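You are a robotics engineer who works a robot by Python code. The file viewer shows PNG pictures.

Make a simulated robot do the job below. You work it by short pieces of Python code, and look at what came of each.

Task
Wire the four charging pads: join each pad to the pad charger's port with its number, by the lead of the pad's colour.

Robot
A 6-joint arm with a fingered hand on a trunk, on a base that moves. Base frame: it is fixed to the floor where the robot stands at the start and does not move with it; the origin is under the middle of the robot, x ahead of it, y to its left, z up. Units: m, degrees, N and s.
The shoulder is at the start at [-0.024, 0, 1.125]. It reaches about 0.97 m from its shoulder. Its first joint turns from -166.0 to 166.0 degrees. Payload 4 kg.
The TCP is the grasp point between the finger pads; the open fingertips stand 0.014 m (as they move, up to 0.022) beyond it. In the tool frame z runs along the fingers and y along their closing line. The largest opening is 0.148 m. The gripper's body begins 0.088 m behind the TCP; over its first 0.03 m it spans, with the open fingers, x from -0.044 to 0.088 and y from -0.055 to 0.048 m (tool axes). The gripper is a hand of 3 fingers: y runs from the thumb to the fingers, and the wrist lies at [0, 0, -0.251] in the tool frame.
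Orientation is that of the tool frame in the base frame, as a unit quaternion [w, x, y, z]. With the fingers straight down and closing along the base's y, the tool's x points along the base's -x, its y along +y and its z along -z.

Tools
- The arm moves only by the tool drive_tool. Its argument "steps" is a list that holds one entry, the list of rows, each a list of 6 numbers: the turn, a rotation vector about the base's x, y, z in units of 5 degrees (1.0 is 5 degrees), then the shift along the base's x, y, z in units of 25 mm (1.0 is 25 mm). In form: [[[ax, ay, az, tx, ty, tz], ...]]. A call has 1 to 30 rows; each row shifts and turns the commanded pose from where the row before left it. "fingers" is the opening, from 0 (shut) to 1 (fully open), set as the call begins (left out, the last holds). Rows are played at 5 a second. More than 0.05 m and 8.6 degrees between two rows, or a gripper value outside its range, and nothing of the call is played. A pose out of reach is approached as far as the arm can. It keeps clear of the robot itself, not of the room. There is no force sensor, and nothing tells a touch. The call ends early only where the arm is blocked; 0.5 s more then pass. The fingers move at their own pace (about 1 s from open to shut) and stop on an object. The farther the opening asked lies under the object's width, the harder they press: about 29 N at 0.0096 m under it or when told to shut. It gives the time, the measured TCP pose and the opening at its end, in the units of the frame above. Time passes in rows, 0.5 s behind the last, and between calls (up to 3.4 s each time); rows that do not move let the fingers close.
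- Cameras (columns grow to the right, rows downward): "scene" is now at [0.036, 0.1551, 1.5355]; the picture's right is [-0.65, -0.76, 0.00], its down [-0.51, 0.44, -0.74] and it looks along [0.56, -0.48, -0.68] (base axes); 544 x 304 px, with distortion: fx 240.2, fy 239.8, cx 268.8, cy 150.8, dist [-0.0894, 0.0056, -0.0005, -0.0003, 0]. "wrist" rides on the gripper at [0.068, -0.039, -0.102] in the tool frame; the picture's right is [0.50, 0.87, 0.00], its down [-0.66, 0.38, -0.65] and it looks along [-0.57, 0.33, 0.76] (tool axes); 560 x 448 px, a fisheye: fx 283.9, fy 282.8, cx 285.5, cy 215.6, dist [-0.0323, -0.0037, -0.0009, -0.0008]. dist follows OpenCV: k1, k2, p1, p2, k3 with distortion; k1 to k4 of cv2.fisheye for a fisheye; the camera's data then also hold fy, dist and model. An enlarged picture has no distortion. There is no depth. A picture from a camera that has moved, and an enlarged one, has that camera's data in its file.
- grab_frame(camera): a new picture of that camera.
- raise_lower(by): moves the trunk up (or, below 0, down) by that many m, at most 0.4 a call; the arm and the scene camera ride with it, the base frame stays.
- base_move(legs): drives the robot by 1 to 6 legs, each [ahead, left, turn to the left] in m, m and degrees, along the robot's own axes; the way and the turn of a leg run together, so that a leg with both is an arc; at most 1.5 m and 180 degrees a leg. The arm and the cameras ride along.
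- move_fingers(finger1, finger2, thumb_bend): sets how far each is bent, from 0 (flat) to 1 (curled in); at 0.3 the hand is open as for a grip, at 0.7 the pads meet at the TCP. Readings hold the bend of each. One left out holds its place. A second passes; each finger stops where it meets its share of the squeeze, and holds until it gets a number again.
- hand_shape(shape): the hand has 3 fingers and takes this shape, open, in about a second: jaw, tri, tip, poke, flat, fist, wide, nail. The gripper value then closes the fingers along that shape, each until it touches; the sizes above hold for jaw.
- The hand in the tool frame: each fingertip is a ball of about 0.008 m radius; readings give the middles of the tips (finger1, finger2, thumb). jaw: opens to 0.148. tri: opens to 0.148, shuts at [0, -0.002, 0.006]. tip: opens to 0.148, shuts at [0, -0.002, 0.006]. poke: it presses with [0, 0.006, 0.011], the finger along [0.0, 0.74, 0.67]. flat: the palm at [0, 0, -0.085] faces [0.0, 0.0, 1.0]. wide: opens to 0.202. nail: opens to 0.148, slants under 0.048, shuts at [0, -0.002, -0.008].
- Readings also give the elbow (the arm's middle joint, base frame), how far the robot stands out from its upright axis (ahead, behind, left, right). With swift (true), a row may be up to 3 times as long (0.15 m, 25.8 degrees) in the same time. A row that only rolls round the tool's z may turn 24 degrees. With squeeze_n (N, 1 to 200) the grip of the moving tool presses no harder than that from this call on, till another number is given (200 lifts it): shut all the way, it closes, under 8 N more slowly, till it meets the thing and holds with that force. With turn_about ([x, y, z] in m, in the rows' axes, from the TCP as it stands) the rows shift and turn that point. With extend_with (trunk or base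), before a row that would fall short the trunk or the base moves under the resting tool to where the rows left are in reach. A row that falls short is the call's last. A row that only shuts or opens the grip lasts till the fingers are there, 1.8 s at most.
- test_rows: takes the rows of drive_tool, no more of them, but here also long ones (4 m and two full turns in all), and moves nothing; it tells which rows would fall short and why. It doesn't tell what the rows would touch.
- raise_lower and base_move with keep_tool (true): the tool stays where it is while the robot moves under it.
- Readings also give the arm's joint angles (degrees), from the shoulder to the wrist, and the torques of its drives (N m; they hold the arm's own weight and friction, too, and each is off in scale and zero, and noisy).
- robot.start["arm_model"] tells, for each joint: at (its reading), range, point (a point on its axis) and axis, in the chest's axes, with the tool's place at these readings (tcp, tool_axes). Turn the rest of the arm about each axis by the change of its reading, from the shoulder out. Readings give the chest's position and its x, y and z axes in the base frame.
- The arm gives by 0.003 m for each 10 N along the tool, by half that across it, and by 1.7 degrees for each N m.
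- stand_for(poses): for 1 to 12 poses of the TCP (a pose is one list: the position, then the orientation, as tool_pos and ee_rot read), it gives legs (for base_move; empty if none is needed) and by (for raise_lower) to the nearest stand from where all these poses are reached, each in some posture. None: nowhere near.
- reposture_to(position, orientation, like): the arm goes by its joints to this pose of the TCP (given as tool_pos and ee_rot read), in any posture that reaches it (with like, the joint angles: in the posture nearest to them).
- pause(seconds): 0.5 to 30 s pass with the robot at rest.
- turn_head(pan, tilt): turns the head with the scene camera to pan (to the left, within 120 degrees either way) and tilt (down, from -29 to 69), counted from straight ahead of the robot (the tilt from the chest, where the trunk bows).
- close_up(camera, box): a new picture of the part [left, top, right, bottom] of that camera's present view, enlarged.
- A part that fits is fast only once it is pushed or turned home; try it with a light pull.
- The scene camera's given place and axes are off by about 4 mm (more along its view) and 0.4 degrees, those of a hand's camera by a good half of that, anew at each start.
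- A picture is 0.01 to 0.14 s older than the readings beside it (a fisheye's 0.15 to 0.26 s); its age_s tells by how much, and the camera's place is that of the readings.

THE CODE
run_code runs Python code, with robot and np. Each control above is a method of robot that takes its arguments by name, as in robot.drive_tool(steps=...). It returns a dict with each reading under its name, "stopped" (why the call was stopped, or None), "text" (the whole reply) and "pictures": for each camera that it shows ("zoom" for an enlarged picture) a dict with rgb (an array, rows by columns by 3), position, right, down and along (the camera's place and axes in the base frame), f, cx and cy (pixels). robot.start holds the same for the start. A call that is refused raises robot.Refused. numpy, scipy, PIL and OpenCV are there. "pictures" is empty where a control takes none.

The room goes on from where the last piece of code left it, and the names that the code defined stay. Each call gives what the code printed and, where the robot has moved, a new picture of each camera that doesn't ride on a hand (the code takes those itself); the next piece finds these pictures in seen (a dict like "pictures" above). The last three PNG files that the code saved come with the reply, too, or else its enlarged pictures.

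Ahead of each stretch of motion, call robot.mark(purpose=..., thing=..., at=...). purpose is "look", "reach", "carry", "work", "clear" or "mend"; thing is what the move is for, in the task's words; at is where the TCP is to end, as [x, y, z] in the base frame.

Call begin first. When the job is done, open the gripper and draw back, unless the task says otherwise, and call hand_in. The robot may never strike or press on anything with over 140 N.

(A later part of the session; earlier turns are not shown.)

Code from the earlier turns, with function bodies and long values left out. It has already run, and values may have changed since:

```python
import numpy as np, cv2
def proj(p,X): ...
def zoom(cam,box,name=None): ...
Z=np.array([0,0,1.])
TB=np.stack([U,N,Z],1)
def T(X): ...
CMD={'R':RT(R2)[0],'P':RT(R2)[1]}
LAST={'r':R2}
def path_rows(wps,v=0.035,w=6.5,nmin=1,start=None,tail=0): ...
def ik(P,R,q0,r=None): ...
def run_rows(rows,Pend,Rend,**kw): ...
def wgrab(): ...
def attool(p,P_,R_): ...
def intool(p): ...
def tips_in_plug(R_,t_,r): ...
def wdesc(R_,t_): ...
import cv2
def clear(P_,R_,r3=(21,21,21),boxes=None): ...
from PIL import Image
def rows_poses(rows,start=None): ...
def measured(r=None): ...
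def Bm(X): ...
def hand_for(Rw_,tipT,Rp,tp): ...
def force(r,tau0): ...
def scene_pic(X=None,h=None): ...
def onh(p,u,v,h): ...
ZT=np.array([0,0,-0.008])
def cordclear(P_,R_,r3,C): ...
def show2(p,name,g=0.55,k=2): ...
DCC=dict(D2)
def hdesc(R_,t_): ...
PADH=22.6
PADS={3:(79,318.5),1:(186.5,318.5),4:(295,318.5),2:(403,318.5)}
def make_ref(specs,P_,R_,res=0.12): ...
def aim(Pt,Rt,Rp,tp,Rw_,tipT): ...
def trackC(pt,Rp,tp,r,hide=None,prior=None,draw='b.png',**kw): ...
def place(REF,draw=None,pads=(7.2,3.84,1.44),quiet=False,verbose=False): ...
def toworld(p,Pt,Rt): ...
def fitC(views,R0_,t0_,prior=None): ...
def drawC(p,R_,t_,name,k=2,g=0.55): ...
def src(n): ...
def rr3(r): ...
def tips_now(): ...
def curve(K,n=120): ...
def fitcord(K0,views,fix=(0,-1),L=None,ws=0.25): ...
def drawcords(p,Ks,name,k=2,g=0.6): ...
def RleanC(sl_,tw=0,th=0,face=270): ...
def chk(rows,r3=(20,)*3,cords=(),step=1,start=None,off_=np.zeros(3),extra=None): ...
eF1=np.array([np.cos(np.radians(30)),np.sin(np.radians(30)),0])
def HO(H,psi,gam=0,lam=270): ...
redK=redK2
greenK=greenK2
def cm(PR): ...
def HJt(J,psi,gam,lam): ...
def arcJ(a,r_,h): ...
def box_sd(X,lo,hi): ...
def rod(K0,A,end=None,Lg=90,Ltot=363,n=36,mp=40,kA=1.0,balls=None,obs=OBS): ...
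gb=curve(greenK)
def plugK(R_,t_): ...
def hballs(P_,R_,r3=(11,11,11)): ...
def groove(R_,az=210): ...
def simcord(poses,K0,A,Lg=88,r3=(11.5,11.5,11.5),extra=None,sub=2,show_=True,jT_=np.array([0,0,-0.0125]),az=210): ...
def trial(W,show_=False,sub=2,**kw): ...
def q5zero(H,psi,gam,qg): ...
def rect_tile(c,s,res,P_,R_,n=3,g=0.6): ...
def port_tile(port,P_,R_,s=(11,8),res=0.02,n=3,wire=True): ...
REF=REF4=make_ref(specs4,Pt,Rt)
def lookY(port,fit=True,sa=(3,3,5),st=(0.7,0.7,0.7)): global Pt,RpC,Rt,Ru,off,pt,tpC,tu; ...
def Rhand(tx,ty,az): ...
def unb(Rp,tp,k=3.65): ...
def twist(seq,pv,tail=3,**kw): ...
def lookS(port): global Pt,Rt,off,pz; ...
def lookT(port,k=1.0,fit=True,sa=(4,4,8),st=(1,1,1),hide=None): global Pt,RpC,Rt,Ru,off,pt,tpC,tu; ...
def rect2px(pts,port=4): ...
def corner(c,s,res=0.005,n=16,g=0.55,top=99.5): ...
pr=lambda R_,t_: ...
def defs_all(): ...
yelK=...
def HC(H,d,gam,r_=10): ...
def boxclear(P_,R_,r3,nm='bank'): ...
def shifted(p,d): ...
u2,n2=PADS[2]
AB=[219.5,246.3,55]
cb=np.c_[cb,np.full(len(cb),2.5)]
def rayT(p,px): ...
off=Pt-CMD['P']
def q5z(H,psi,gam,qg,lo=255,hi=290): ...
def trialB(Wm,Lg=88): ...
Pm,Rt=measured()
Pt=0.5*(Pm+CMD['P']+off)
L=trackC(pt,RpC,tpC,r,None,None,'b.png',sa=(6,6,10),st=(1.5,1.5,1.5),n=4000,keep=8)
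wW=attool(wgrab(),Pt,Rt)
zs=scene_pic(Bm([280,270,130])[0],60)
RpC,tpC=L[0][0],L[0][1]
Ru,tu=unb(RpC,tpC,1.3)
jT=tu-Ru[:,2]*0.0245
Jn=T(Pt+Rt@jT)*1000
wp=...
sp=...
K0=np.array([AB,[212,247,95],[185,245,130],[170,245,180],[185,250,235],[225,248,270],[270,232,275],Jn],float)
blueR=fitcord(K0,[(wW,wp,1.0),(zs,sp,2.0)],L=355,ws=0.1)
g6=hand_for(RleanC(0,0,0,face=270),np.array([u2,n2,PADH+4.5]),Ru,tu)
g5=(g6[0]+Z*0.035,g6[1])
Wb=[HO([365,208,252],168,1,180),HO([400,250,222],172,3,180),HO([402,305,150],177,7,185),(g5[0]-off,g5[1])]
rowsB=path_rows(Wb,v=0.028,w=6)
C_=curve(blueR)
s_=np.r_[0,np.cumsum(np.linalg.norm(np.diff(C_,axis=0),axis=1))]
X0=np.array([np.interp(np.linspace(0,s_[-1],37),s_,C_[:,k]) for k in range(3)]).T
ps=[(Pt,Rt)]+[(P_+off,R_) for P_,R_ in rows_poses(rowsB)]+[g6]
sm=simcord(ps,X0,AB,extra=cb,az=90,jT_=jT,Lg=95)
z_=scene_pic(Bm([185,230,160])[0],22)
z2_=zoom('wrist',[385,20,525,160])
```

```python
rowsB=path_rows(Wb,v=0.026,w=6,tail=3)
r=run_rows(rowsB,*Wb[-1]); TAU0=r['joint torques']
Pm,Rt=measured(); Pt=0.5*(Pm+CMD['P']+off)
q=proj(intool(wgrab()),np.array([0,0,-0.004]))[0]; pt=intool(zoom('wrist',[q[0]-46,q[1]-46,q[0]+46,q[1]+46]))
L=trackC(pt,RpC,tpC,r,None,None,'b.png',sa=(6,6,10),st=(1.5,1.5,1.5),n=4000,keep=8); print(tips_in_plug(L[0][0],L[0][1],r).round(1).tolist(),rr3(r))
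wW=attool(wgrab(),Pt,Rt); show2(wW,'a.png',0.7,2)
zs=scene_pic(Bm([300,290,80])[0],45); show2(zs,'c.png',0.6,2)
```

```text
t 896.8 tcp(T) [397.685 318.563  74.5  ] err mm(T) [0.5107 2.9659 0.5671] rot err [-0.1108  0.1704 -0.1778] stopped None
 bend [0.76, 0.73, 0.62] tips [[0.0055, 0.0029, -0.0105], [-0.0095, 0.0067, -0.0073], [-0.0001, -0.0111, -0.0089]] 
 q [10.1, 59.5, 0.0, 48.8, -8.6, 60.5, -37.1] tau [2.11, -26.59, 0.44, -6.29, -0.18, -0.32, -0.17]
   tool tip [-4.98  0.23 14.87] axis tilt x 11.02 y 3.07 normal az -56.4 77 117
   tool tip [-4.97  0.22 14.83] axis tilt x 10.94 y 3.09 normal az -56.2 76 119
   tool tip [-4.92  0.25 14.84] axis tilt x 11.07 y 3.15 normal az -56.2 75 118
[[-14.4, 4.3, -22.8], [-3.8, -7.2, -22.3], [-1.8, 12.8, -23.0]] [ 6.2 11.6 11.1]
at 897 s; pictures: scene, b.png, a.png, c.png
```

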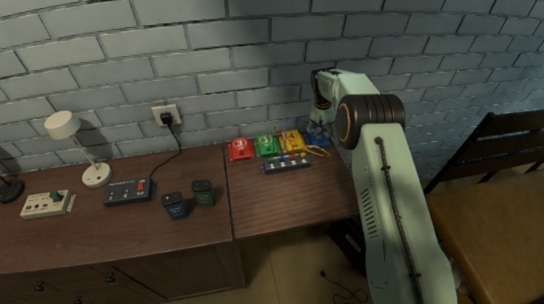

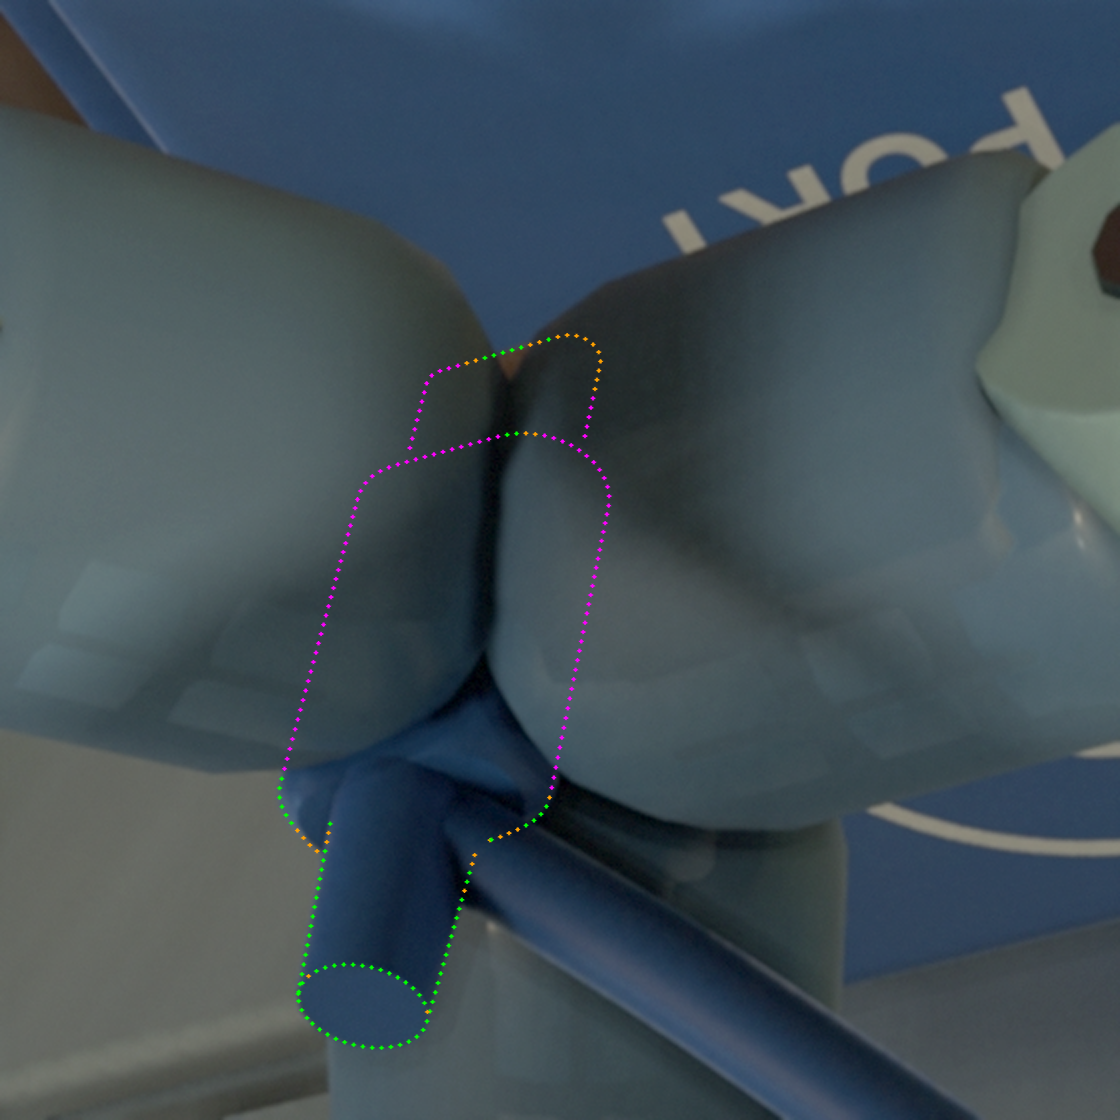

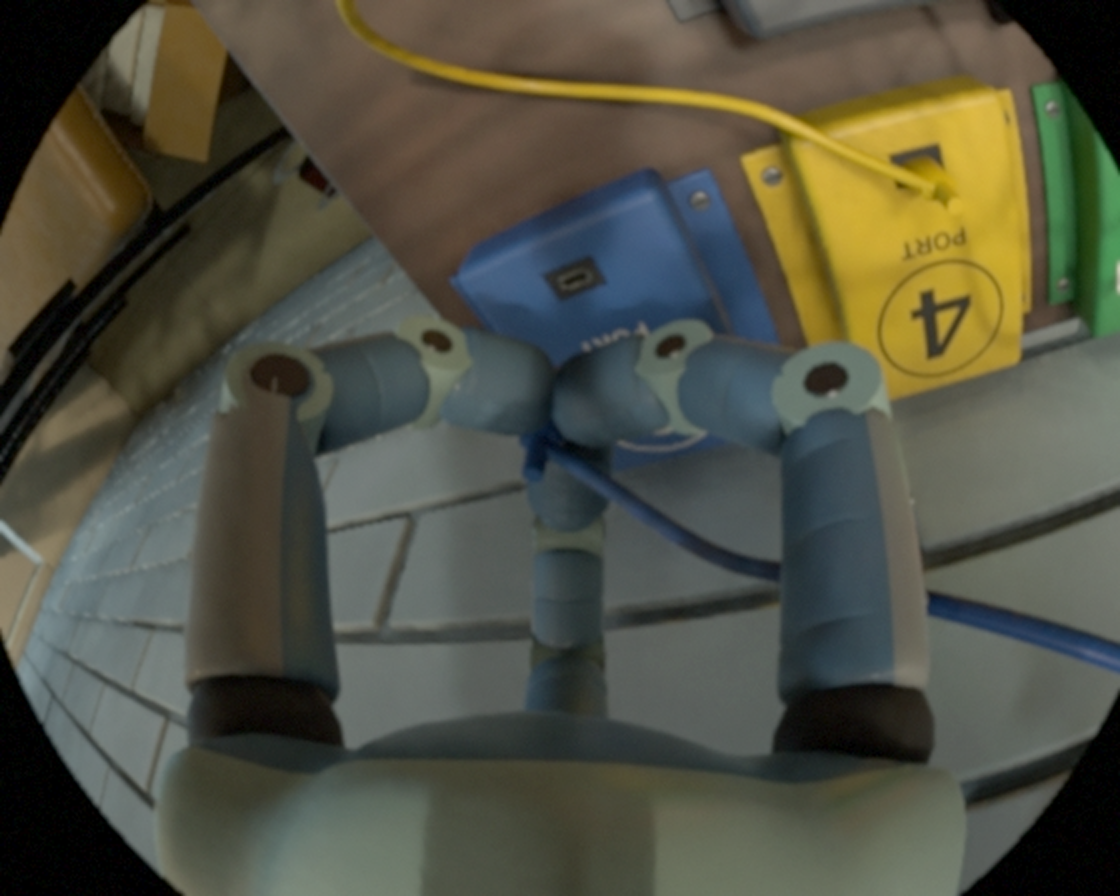

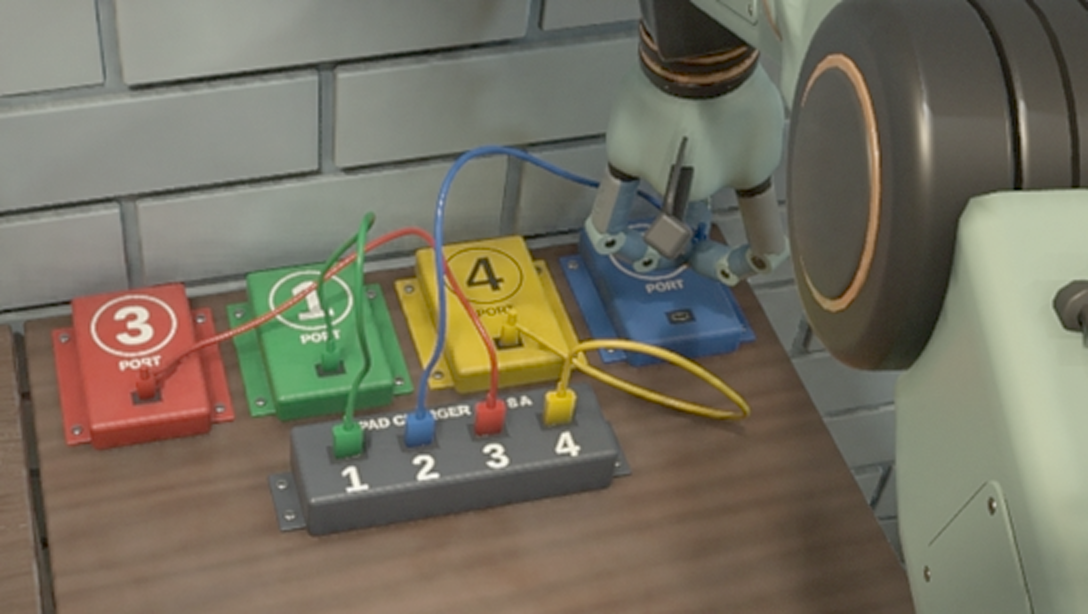

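```python
RpC,tpC=L[0][0],L[0][1]
print([p['nm'] for p in REF4['p']], (REF4['dP']@TB*1000).round(2), (REF4['dPm']@TB*1000).round(2))
Rsub=dict(REF4); Rsub['p']=[p for p in REF4['p'] if p['nm'] in ('p2','scr2','scrR','scrL','scr1')]
Pt0,Rt0=Pt.copy(),Rt.copy()
Pt,Rt=place(Rsub,'a.png',verbose=True)
I=port_tile(2,Pt,Rt,n=6); Image.fromarray(I).save('b.png')
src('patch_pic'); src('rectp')
```

```text
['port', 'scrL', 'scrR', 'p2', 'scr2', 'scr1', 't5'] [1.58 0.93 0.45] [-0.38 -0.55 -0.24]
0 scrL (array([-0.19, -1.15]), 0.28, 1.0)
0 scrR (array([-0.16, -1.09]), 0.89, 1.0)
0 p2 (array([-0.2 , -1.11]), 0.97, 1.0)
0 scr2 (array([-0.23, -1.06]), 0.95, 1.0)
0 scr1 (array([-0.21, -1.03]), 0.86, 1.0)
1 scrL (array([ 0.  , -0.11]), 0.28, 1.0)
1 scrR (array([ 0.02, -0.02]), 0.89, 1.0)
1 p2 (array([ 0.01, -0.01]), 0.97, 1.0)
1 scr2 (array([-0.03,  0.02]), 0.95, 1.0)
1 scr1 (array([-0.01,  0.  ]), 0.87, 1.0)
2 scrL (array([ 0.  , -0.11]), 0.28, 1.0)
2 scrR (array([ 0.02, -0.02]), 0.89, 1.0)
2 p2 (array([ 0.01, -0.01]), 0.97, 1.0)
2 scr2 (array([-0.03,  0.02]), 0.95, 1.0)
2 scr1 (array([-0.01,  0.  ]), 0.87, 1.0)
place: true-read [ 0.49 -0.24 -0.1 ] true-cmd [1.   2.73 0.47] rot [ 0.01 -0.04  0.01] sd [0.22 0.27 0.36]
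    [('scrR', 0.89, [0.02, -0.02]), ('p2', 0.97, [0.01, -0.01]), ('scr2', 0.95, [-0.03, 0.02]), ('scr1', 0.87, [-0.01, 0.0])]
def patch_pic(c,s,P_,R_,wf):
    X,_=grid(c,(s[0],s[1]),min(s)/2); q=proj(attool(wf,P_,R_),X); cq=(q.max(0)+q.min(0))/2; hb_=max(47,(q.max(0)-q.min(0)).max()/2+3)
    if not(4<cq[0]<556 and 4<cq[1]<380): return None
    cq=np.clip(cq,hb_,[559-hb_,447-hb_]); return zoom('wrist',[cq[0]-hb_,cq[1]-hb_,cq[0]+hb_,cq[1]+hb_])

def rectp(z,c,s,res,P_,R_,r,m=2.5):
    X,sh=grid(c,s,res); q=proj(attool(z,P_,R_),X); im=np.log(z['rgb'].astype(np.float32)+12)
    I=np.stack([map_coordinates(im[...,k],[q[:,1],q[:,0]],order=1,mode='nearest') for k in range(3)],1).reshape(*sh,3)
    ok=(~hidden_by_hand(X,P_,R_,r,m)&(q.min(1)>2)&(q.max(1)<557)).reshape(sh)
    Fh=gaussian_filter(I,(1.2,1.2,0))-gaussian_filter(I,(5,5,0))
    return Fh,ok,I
at 897 s; pictures: a.png, b.png
```

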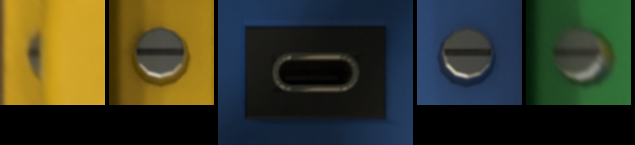

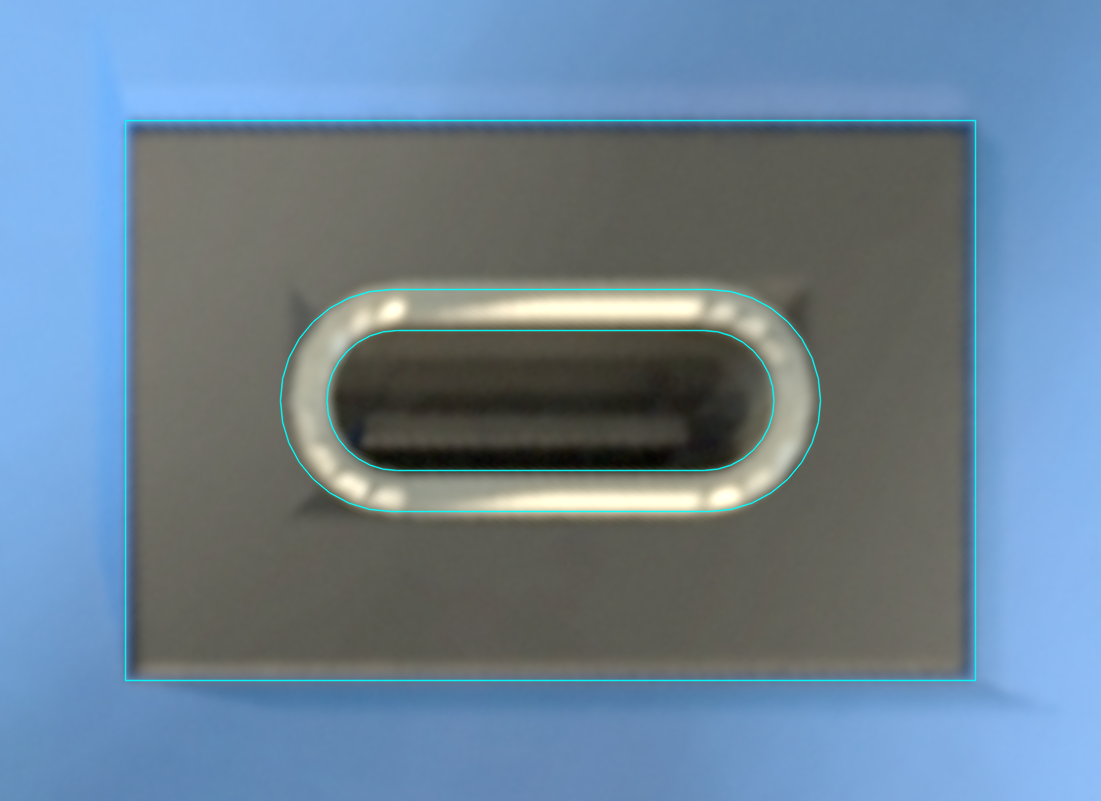

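```python
wW=attool(wgrab(),Pt,Rt)
cP=T(onh(wW,467,122,PADH))*1000; c4=T(onh(wW,470,162,PADH))*1000; cF=T(onh(wW,353,87,3.0))*1000; print(cP,c4,cF)
specs2=[('port',(u2,n2-1.0,PADH),(10.2,6.6)),('scr2',(361.8,318.5,3.7),(4.8,4.8)),('scrR',(337.7,318.4,3.7),(4.8,4.8)),('txt',(cP[0],cP[1],PADH),(12,6)),('four',(c4[0],c4[1],PADH),(9.6,9.6))]
REF=REF2=make_ref(specs2,Pt,Rt); print([p['nm'] for p in REF['p']])
Pt,Rt=place(REF); off=Pt-CMD['P']
def hz(c,hb=23,n=8):
    acc=[zoom('wrist',[c[0]-hb,c[1]-hb,c[0]+hb,c[1]+hb]) for i in range(n)]; p=intool(acc[0]); p['rgb']=np.mean([a['rgb'].astype(float) for a in acc],0); p['rgb']=np.clip(p['rgb']*min(4,250/np.percentile(p['rgb'].max(2),99.5)),0,255).astype(np.uint8); return p
wf=intool(wgrab()); qR=proj(wf,tpC-RpC[:,2]*0.027)[0]; qT=proj(wf,tpC)[0]; print(qR,qT)
pR=hz(qR); pT=hz(qT); show2(pR,'a.png',0.8,2); drawC(pR,RpC,tpC,'b.png',g=0.8); show2(pT,'c.png',0.8,2)
```

```text
[295.5829 345.1816  22.6   ] [297.0117 376.5066  22.6   ] [356.2678 310.2896   3.    ]
['port', 'scr2', 'scrR', 'txt', 'four']
place: true-read [ 0.46 -0.12 -0.08] true-cmd [0.97 2.85 0.49] rot [-0.09 -0.01  0.01] sd [0.22 0.17 0.22]
    [('port', 0.98, [0.0, -0.0]), ('scr2', 0.98, [-0.01, 0.05]), ('scrR', 0.97, [-0.02, 0.0]), ('txt', 0.99, [0.01, -0.02]), ('four', 0.99, [-0.01, 0.0])]
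[268.9317 226.5303] [278.8365 185.0025]
at 897 s; pictures: a.png, b.png, c.png
```

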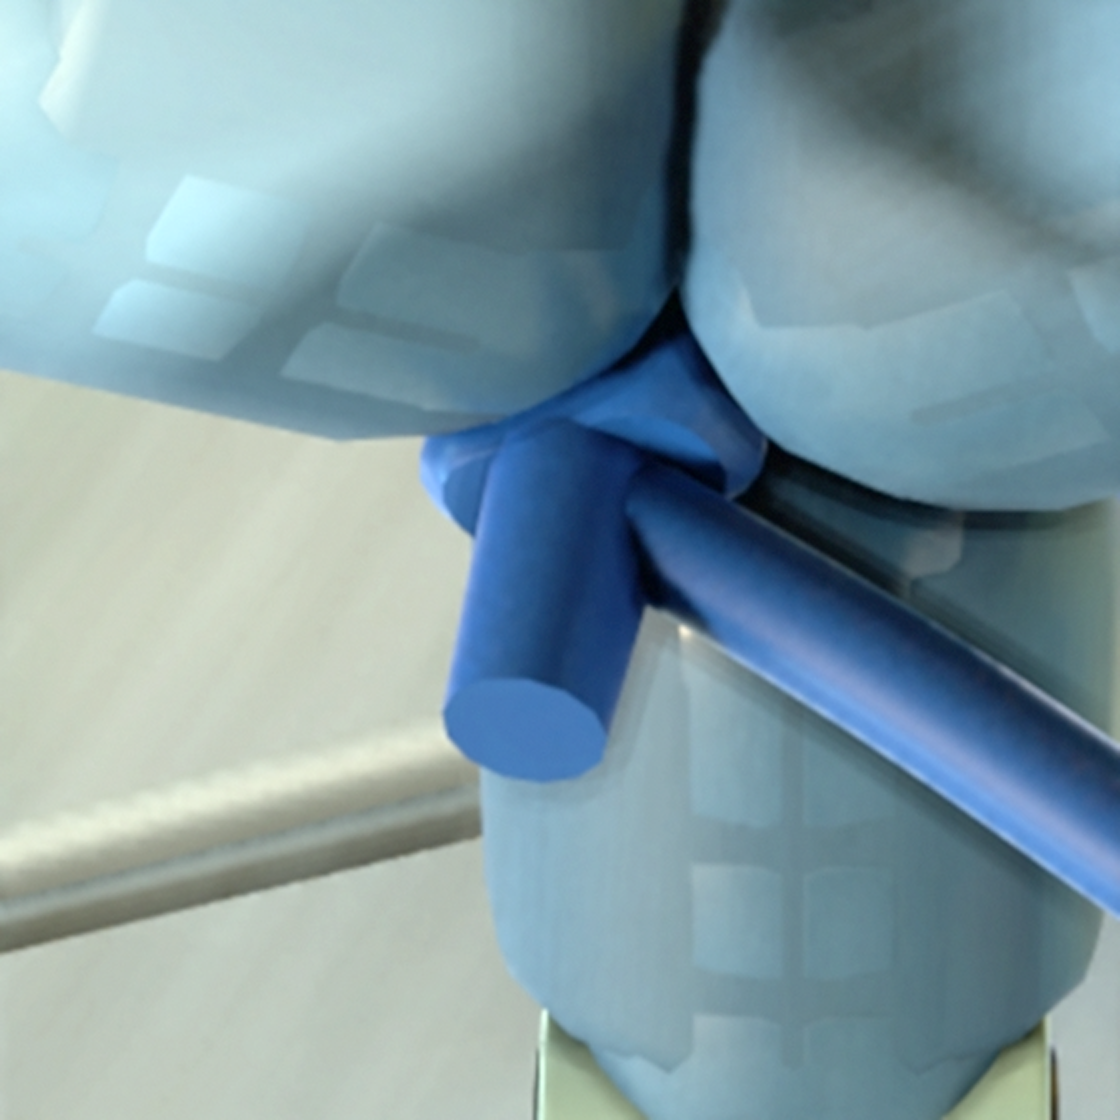

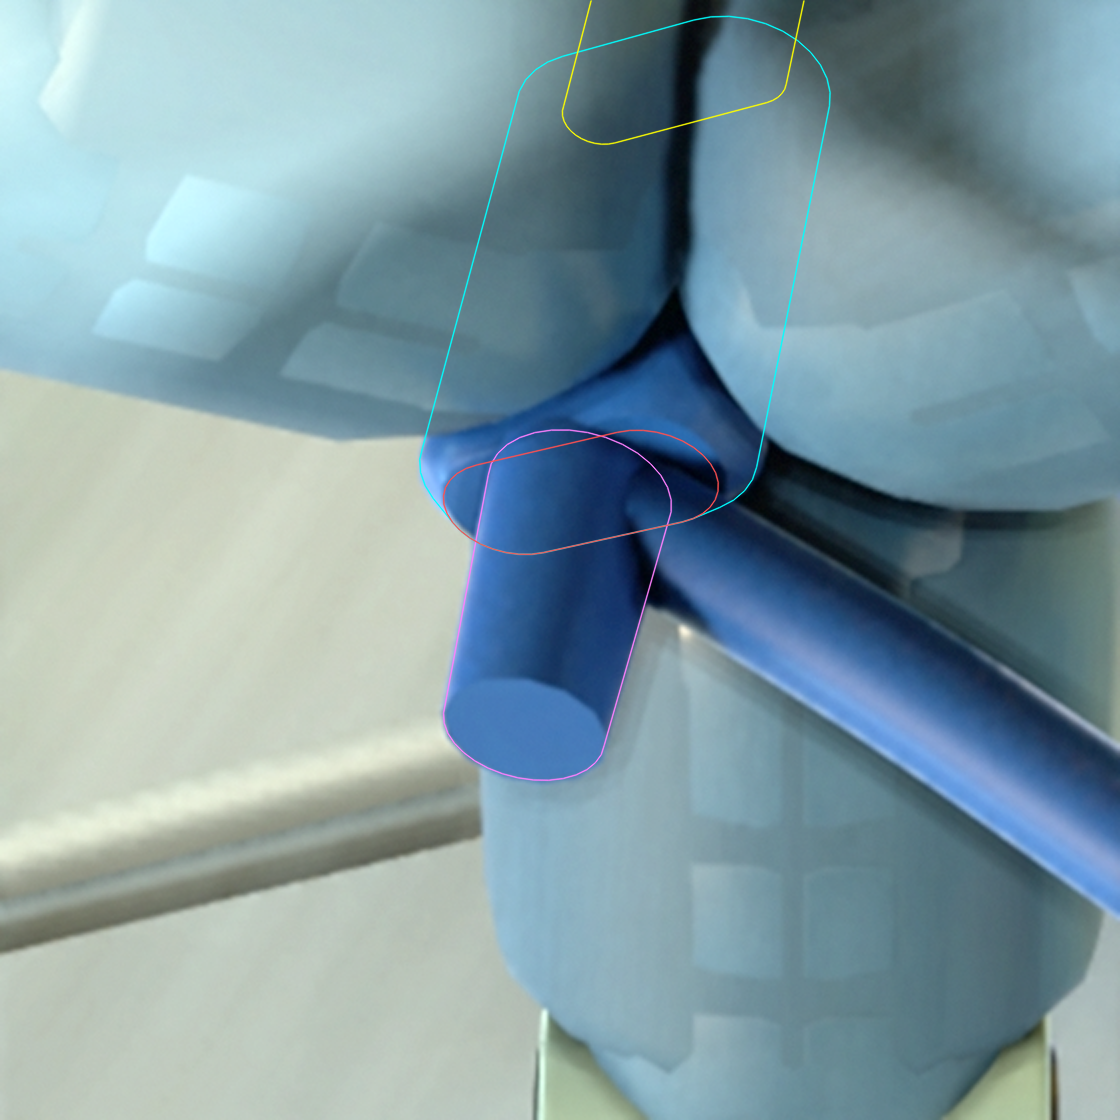

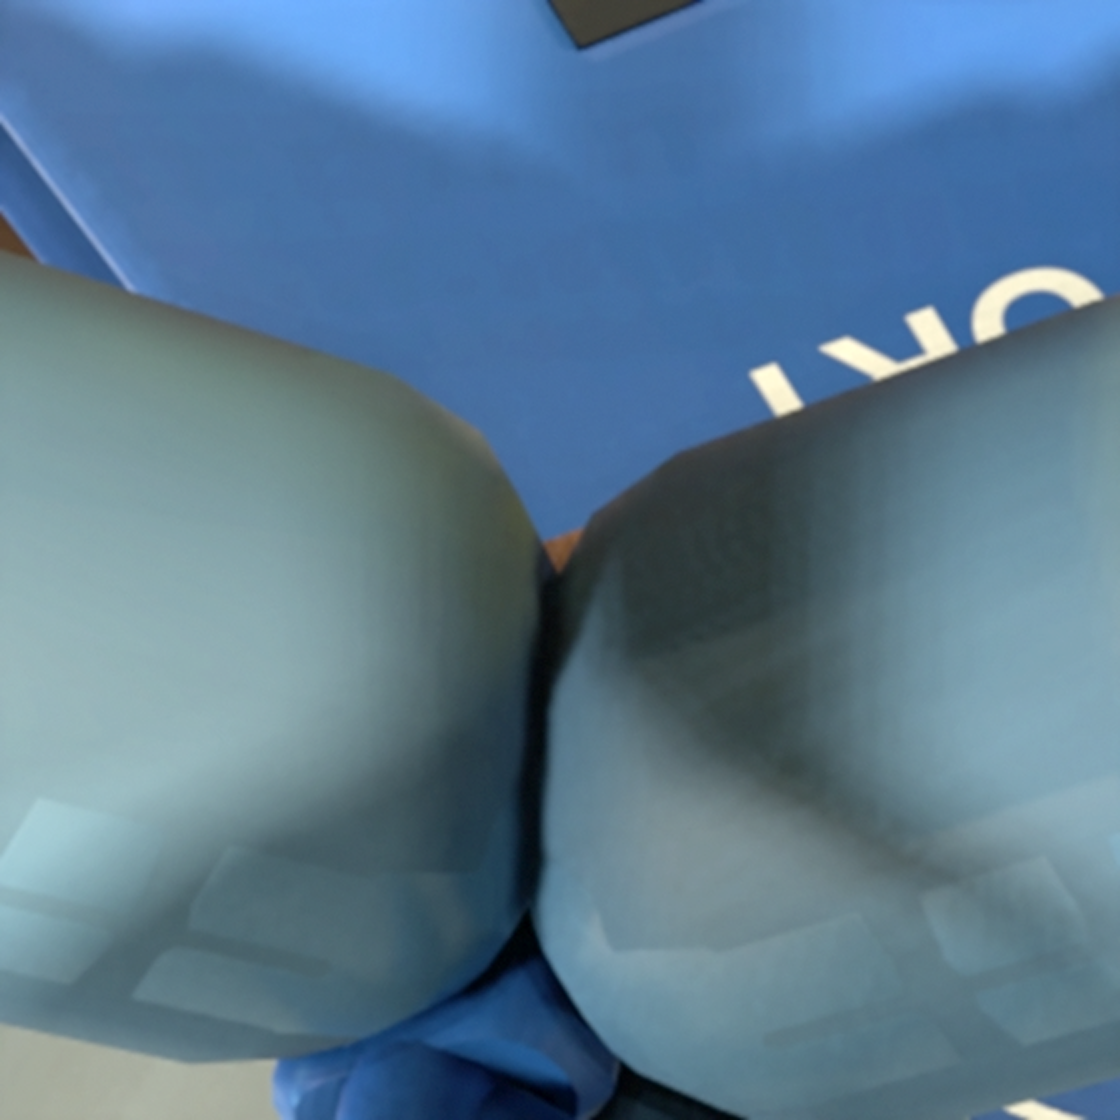

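```python
print(DCC)
def crop(p,c,hw,k,name,g=0.8):
    I=(255*(p['rgb']/255.)**g).astype(np.uint8); x0,y0=int(c[0]/2-hw),int(c[1]/2-hw); J=cv2.resize(I[y0:y0+2*hw,x0:x0+2*hw],None,fx=k,fy=k,interpolation=cv2.INTER_CUBIC); Image.fromarray(J).save(name); return lambda pts:[((x+0.5)/k*2+2*x0-0.5,(y+0.5)/k*2+2*y0-0.5) for x,y in pts]
pR=hz(qR,n=16); pT=hz(qT,n=16)
mR=crop(pR,(595,585),110,5,'a.png'); mT=crop(pT,(560,545),30,16,'c.png')
```

```text
{'sw': 4.056962592740682, 'st': 1.1910834005814628, 'sl': 7.491886674981945, 'bw': 5.49396017957279, 'bt': 3.0585477978629787, 'bl': 16.984836804653238, 'rb': 3.048547797862979, 'rs': 1.1810834005814628, 'kind': 'C', 'cf': 0.3384883998095909, 'cr': 0.9864897042669313, 'r0': 2.8044284834736932, 'r1': 2.3516548028051343, 'rl': 8.863828218240728, 'ct': 0.02, 'c2': 1.202777831363858}
at 897 s; pictures: a.png, c.png
```

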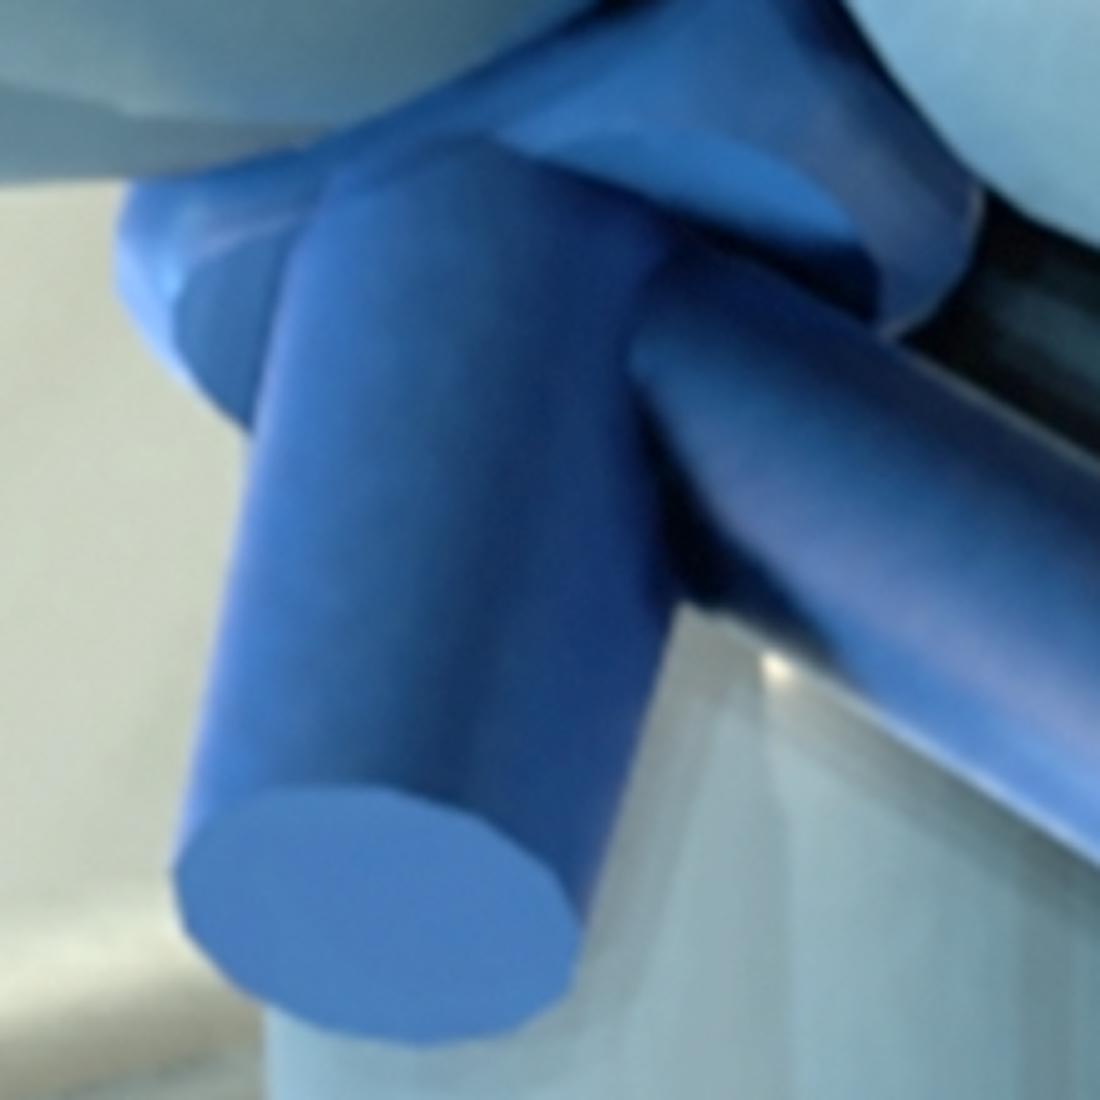

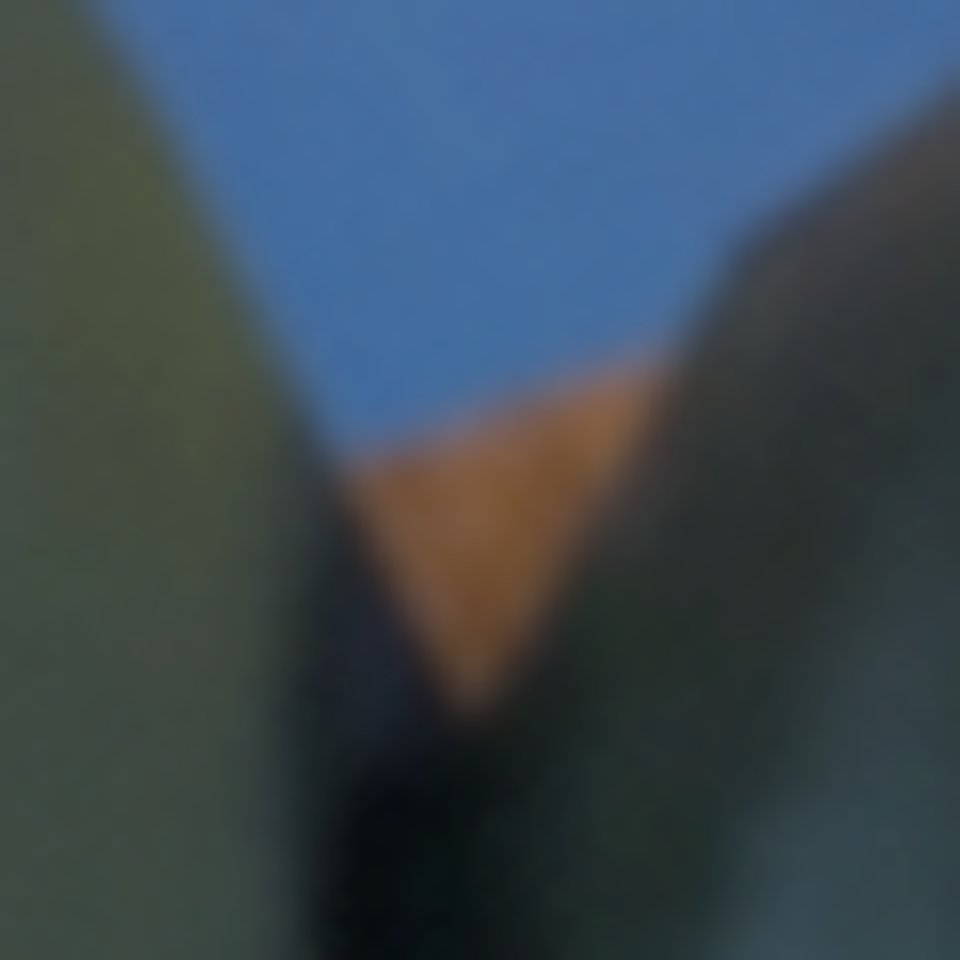

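```python
obR={'end':mR([(172,878),(190,838),(228,810),(290,787),(380,788),(470,816),(545,868),(580,930),(570,992),(515,1033),(420,1047),(330,1033),(245,992),(190,935)]),
 'rel':mR([(252,430),(222,630),(190,810),(676,610),(630,765),(590,905)]),
 'rear':mR([(172,320),(185,285),(220,255),(285,228),(560,145),(640,130),(720,140),(800,178),(855,230),(880,285),(200,380)]),
 'body':mR([(127,190),(114,245),(122,295),(180,378),(984,200),(972,262),(940,305),(895,335)])}
obT={'shell':mT([(360,463),(500,408),(650,352)])}
for nm,o in (('all',obR),('norear',{k:v for k,v in obR.items() if k!='rear'})):
    R1,t1,s=fitC([(pR,o,1.0),(pT,obT,0.5)],RpC,tpC); print(nm,hdesc(R1,t1),s.sd.round(2),round(s.cost,1))
    if nm=='all': Rf_,tf_=R1,t1; print(s.fun.round(1))
drawC(pR,Rf_,tf_,'b.png',g=0.8)
tn=tips_now()-((Pm-CMD['P'])@CMD['R'])
for k in (0,1.3,2.5,3.5):
    Ru,tu=unb(Rf_,tf_,k); X=(tn-tu)@Ru*1000; print(k,X.round(1).tolist(),tips_in_plug(Ru,tu,r).round(1).tolist(),(T(Pt+Rt@tu)*1000-[u2,n2,PADH]).round(2))
print(wdesc(Rt@Ru,Pt+Rt@tu))
```

```text
all tool tip [-3.12 -0.42 12.21] axis tilt x 9.70 y 4.00 normal az -58.4 [0.24 0.1  0.34 0.31 0.3  0.95] 28.1
[-0.8 -2.2 -3.3 -2.8 -2.7 -2.3 -1.5 -0.4  0.8  0.6  0.1  0.  -0.1 -0.5
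  0.6 -1.3 -2.  -1.7 -1.7 -1.4  1.   1.3  1.4  2.2  3.5  2.7  1.6  0.3
  0.   1.  -2.3 -0.3  0.   0.5  0.   0.1  0.6 -0.6 -1.4 -1.4 -0.4  0.3]
norear tool tip [-4.27 -0.06 13.81] axis tilt x 10.56 y 3.26 normal az -57.3 [0.3  0.11 0.41 0.37 0.31 1.39] 7.4
0 [[-12.6, 2.9, -19.6], [-1.9, -8.3, -20.2], [-0.2, 11.7, -20.6]] [[-12.7, 1.6, -20.7], [-1.6, -9.5, -19.8], [-0.5, 10.6, -21.0]] [-0.22  1.34 40.31]
1.3 [[-12.1, 2.2, -18.7], [-1.4, -8.9, -19.2], [0.4, 11.1, -19.7]] [[-12.1, 1.0, -19.8], [-1.0, -10.1, -18.9], [0.1, 10.0, -20.1]] [-0.79  0.65 41.25]
2.5 [[-11.5, 1.6, -17.8], [-0.8, -9.6, -18.4], [0.9, 10.5, -18.8]] [[-11.6, 0.4, -18.9], [-0.5, -10.7, -18.0], [0.6, 9.4, -19.2]] [-1.31  0.01 42.12]
3.5 [[-11.1, 1.1, -17.1], [-0.4, -10.1, -17.6], [1.3, 10.0, -18.1]] [[-11.2, -0.1, -18.2], [-0.1, -11.2, -17.3], [1.0, 8.9, -18.5]] [-1.74 -0.53 42.85]
tip [401.46 318.32  65.45] axis [-0.018  0.014 -1.002] (yaw 141.5) top [-0.005 -1.    -0.046]
at 897 s; pictures: scene, b.png
```

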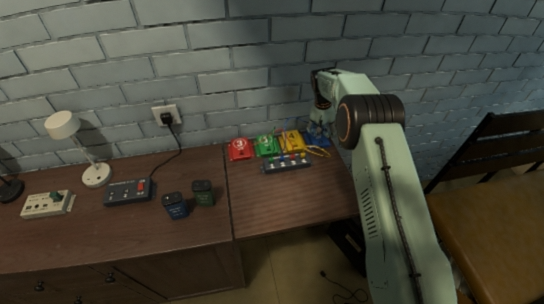

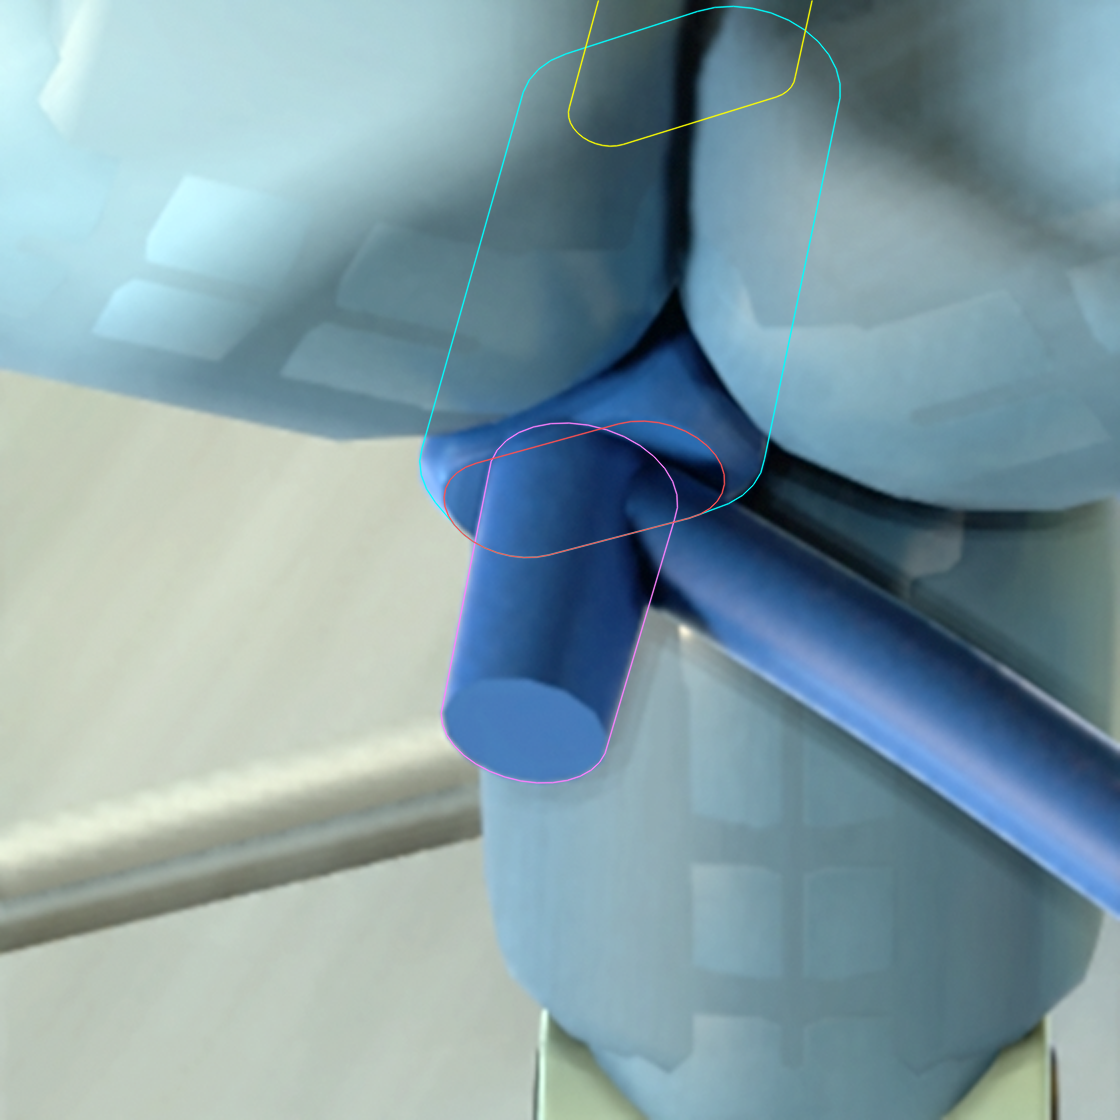

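```python
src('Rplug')
def orthC(R_):
    z=R_[:,2]/np.linalg.norm(R_[:,2]); y=R_[:,1]-z*(R_[:,1]@z); y/=np.linalg.norm(y); return np.c_[np.cross(y,z),y,z]
def Rhand(tx,ty,az):
    a=np.array([np.tan(np.radians(tx)),np.tan(np.radians(ty)),1.]); a/=np.linalg.norm(a); y=np.array([np.cos(np.radians(az)),np.sin(np.radians(az)),0]); y[2]=-(y@a)/a[2]; return orthC(np.c_[np.cross(y,a),y,a])
print(np.abs(Rf_.T@Rf_-np.eye(3)).max(),np.linalg.det(Rf_))
for nm,o in (('all',obR),('norear',{k:v for k,v in obR.items() if k!='rear'})):
    R1,t1,s=fitC([(pR,o,1.0),(pT,obT,0.5)],orthC(Rf_),tf_); print(nm,hdesc(R1,t1),s.sd.round(2),round(s.cost,1))
    if nm=='all': Rf_,tf_=R1,t1; print(s.fun.round(1))
for k in (0,1.3,2.5):
    Ru,tu=unb(Rf_,tf_,k); X=(tn-tu)@Ru*1000; print(k,X.round(1).tolist(),tips_in_plug(Ru,tu,r).round(1).tolist(),(T(Pt+Rt@tu)*1000-[u2,n2,PADH]).round(2))
print(wdesc(Rt@Ru,Pt+Rt@tu)); print(T(toworld(pt,Pt,Rt)['position'])*1000)
```

```text
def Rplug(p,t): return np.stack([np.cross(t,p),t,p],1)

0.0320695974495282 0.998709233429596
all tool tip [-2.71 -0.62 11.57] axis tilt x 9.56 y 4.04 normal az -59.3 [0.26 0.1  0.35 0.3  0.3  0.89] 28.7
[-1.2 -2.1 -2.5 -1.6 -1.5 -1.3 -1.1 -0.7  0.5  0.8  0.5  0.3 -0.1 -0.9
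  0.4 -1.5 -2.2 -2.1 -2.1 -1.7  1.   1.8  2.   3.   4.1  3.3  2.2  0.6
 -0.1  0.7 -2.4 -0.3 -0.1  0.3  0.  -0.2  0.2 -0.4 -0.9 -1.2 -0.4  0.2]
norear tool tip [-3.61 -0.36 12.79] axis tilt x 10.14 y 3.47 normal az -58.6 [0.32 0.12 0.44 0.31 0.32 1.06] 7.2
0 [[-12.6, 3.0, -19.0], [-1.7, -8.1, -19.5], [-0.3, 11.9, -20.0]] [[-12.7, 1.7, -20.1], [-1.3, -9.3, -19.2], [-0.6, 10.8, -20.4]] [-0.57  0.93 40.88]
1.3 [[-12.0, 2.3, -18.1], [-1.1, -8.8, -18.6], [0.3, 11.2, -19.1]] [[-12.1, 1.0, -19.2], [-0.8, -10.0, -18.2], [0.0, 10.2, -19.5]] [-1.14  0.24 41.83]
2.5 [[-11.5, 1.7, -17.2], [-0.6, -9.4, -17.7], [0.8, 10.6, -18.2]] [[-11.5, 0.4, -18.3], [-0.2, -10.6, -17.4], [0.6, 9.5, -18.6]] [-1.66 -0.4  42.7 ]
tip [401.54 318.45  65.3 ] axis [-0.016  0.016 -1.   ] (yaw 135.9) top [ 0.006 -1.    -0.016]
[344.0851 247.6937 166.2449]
at 897 s; pictures: none, as the robot has not moved
```

```python
RpC,tpC=Rf_,tf_; Ru,tu=unb(RpC,tpC,0.5)
g=aim(Pt,Rt,Ru,tu,RleanC(-8,0,-1,face=270),np.array([u2-0.7,n2-0.15,PADH+5.4]))
print((g[1]@eF1)@TB,(g[1][:,2]@TB).round(3))
rows=path_rows([g],v=0.009,w=3,tail=3); chk(rows,(11,)*3,[yelK],off_=off)
r=run_rows(rows,*g); TAU0=r['joint torques']
def lookB(k=0.5,c=(-0.5,0.0),s=(5.0,5.0),n=10,ref=None):
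    global Pt,Rt,off,pR,qR,Ru,tu
    r=LAST['r']; Pt,Rt=place(REF); off=Pt-CMD['P']; Ru,tu=unb(RpC,tpC,k)
    print(rr3(r),'force',(force(r,TAU0)@TB).round(1),'rigid tip-port',(T(Pt+Rt@tu)*1000-np.r_[PADS[2],PADH]).round(2),wdesc(Rt@Ru,Pt+Rt@tu)[25:])
    res=2*s[1]/1000; I=rect_tile(np.r_[u2+c[0],n2+c[1],PADH],s,res,Pt,Rt,n=n,g=0.7)
    for a in range(-9,10):
        x=int((a-c[0]+s[0])/res); y=int((s[1]+c[1]-a)/res)
        if 0<=x<I.shape[1]: cv2.line(I,(x,I.shape[0]-20),(x,I.shape[0]),(255,0,0),1); cv2.putText(I,str(a),(x+3,I.shape[0]-5),0,0.6,(255,0,0),2)
        if 0<=y<I.shape[0]: cv2.line(I,(0,y),(20,y),(255,0,0),1); cv2.putText(I,str(a),(22,y+5),0,0.6,(255,0,0),2)
    Image.fromarray(I).save('a.png')
    cam=T(toworld(pt,Pt,Rt)['position'])*1000-np.r_[PADS[2],PADH]; print('cam',cam.round(1))
    E=(T(Pt+Rt@(tu+Ru[:,1]*0.00119))*1000-np.r_[PADS[2],PADH]); print('front edge mid',E.round(2),'seen at',(E+(E-cam)*E[2]/(cam[2]-E[2]))[:2].round(2))
    pR=hz(qR,n=6); drawC(pR,RpC,tpC,'b.png',g=0.8)
lookB(c=(0.5,1.0))
```

```text
[-0.9976 -0.0174 -0.0498] [ 0.035 -0.005 -0.998]
[397. 318.  79.] {'table': 68.8} [(40.6, 62)] [ 10.  59.   0.  50.  -8.  60. -38.] 
[398. 318.  72.] {'table': 62.3} [(36.8, 62)] [ 11.  60.   0.  49.  -6.  60. -39.] 
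[398. 318.  65.] {'table': 54.9} [(32.6, 62)] [ 11.  62.   0.  47.  -5.  61. -40.] 
[399. 318.  57.] {'table': 47.4} [(28.8, 62)] [ 12.  63.   0.  45.  -3.  62. -42.] 
[399. 318.  50.] {'table': 40.9} [(25.7, 62)] [ 12.  64.   0.  44.  -1.  63. -43.] 
[399. 318.  47.] {'table': 37.9} [(24.5, 62)] [ 13.  65.   0.  43.  -1.  64. -43.] 
rows 9 bad 0
t 898.7 tcp(T) [399.0615 315.4286  39.1   ] err mm(T) [0.4651 0.2683 0.5389] rot err [ 0.1697  0.0205 -0.5185] stopped None
 bend [0.76, 0.73, 0.62] tips [[0.0055, 0.0029, -0.0105], [-0.0095, 0.0067, -0.0073], [-0.0001, -0.0111, -0.0089]] 
 q [12.5, 65.5, 0.0, 41.7, -0.6, 64.1, -42.7] tau [1.89, -27.57, 0.23, -6.24, -0.07, -0.23, -0.06]
place: true-read [0.42 1.68 0.42] true-cmd [0.88 1.95 0.96] rot [-0.05  0.04  0.04] sd [0.13 0.16 0.24]
    [('port', 0.78, [0.06, -0.03]), ('scr2', 0.95, [-0.03, 0.06]), ('scrR', 0.94, [-0.06, 0.07]), ('txt', 0.99, [-0.01, -0.04]), ('four', 0.98, [-0.01, -0.05])]
[ 6.2 11.6 11.1] force [0. 0. 0.] rigid tip-port [-0.77 -1.    5.88] ] axis [-0.138 -0.011 -0.99 ] (yaw -175.6) top [-0.003 -1.     0.011]
cam [-46.7 -69.4 116.6]
front edge mid [-0.77 -2.19  5.89] seen at [1.67 1.39]
at 899 s; pictures: scene, a.png, b.png
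```

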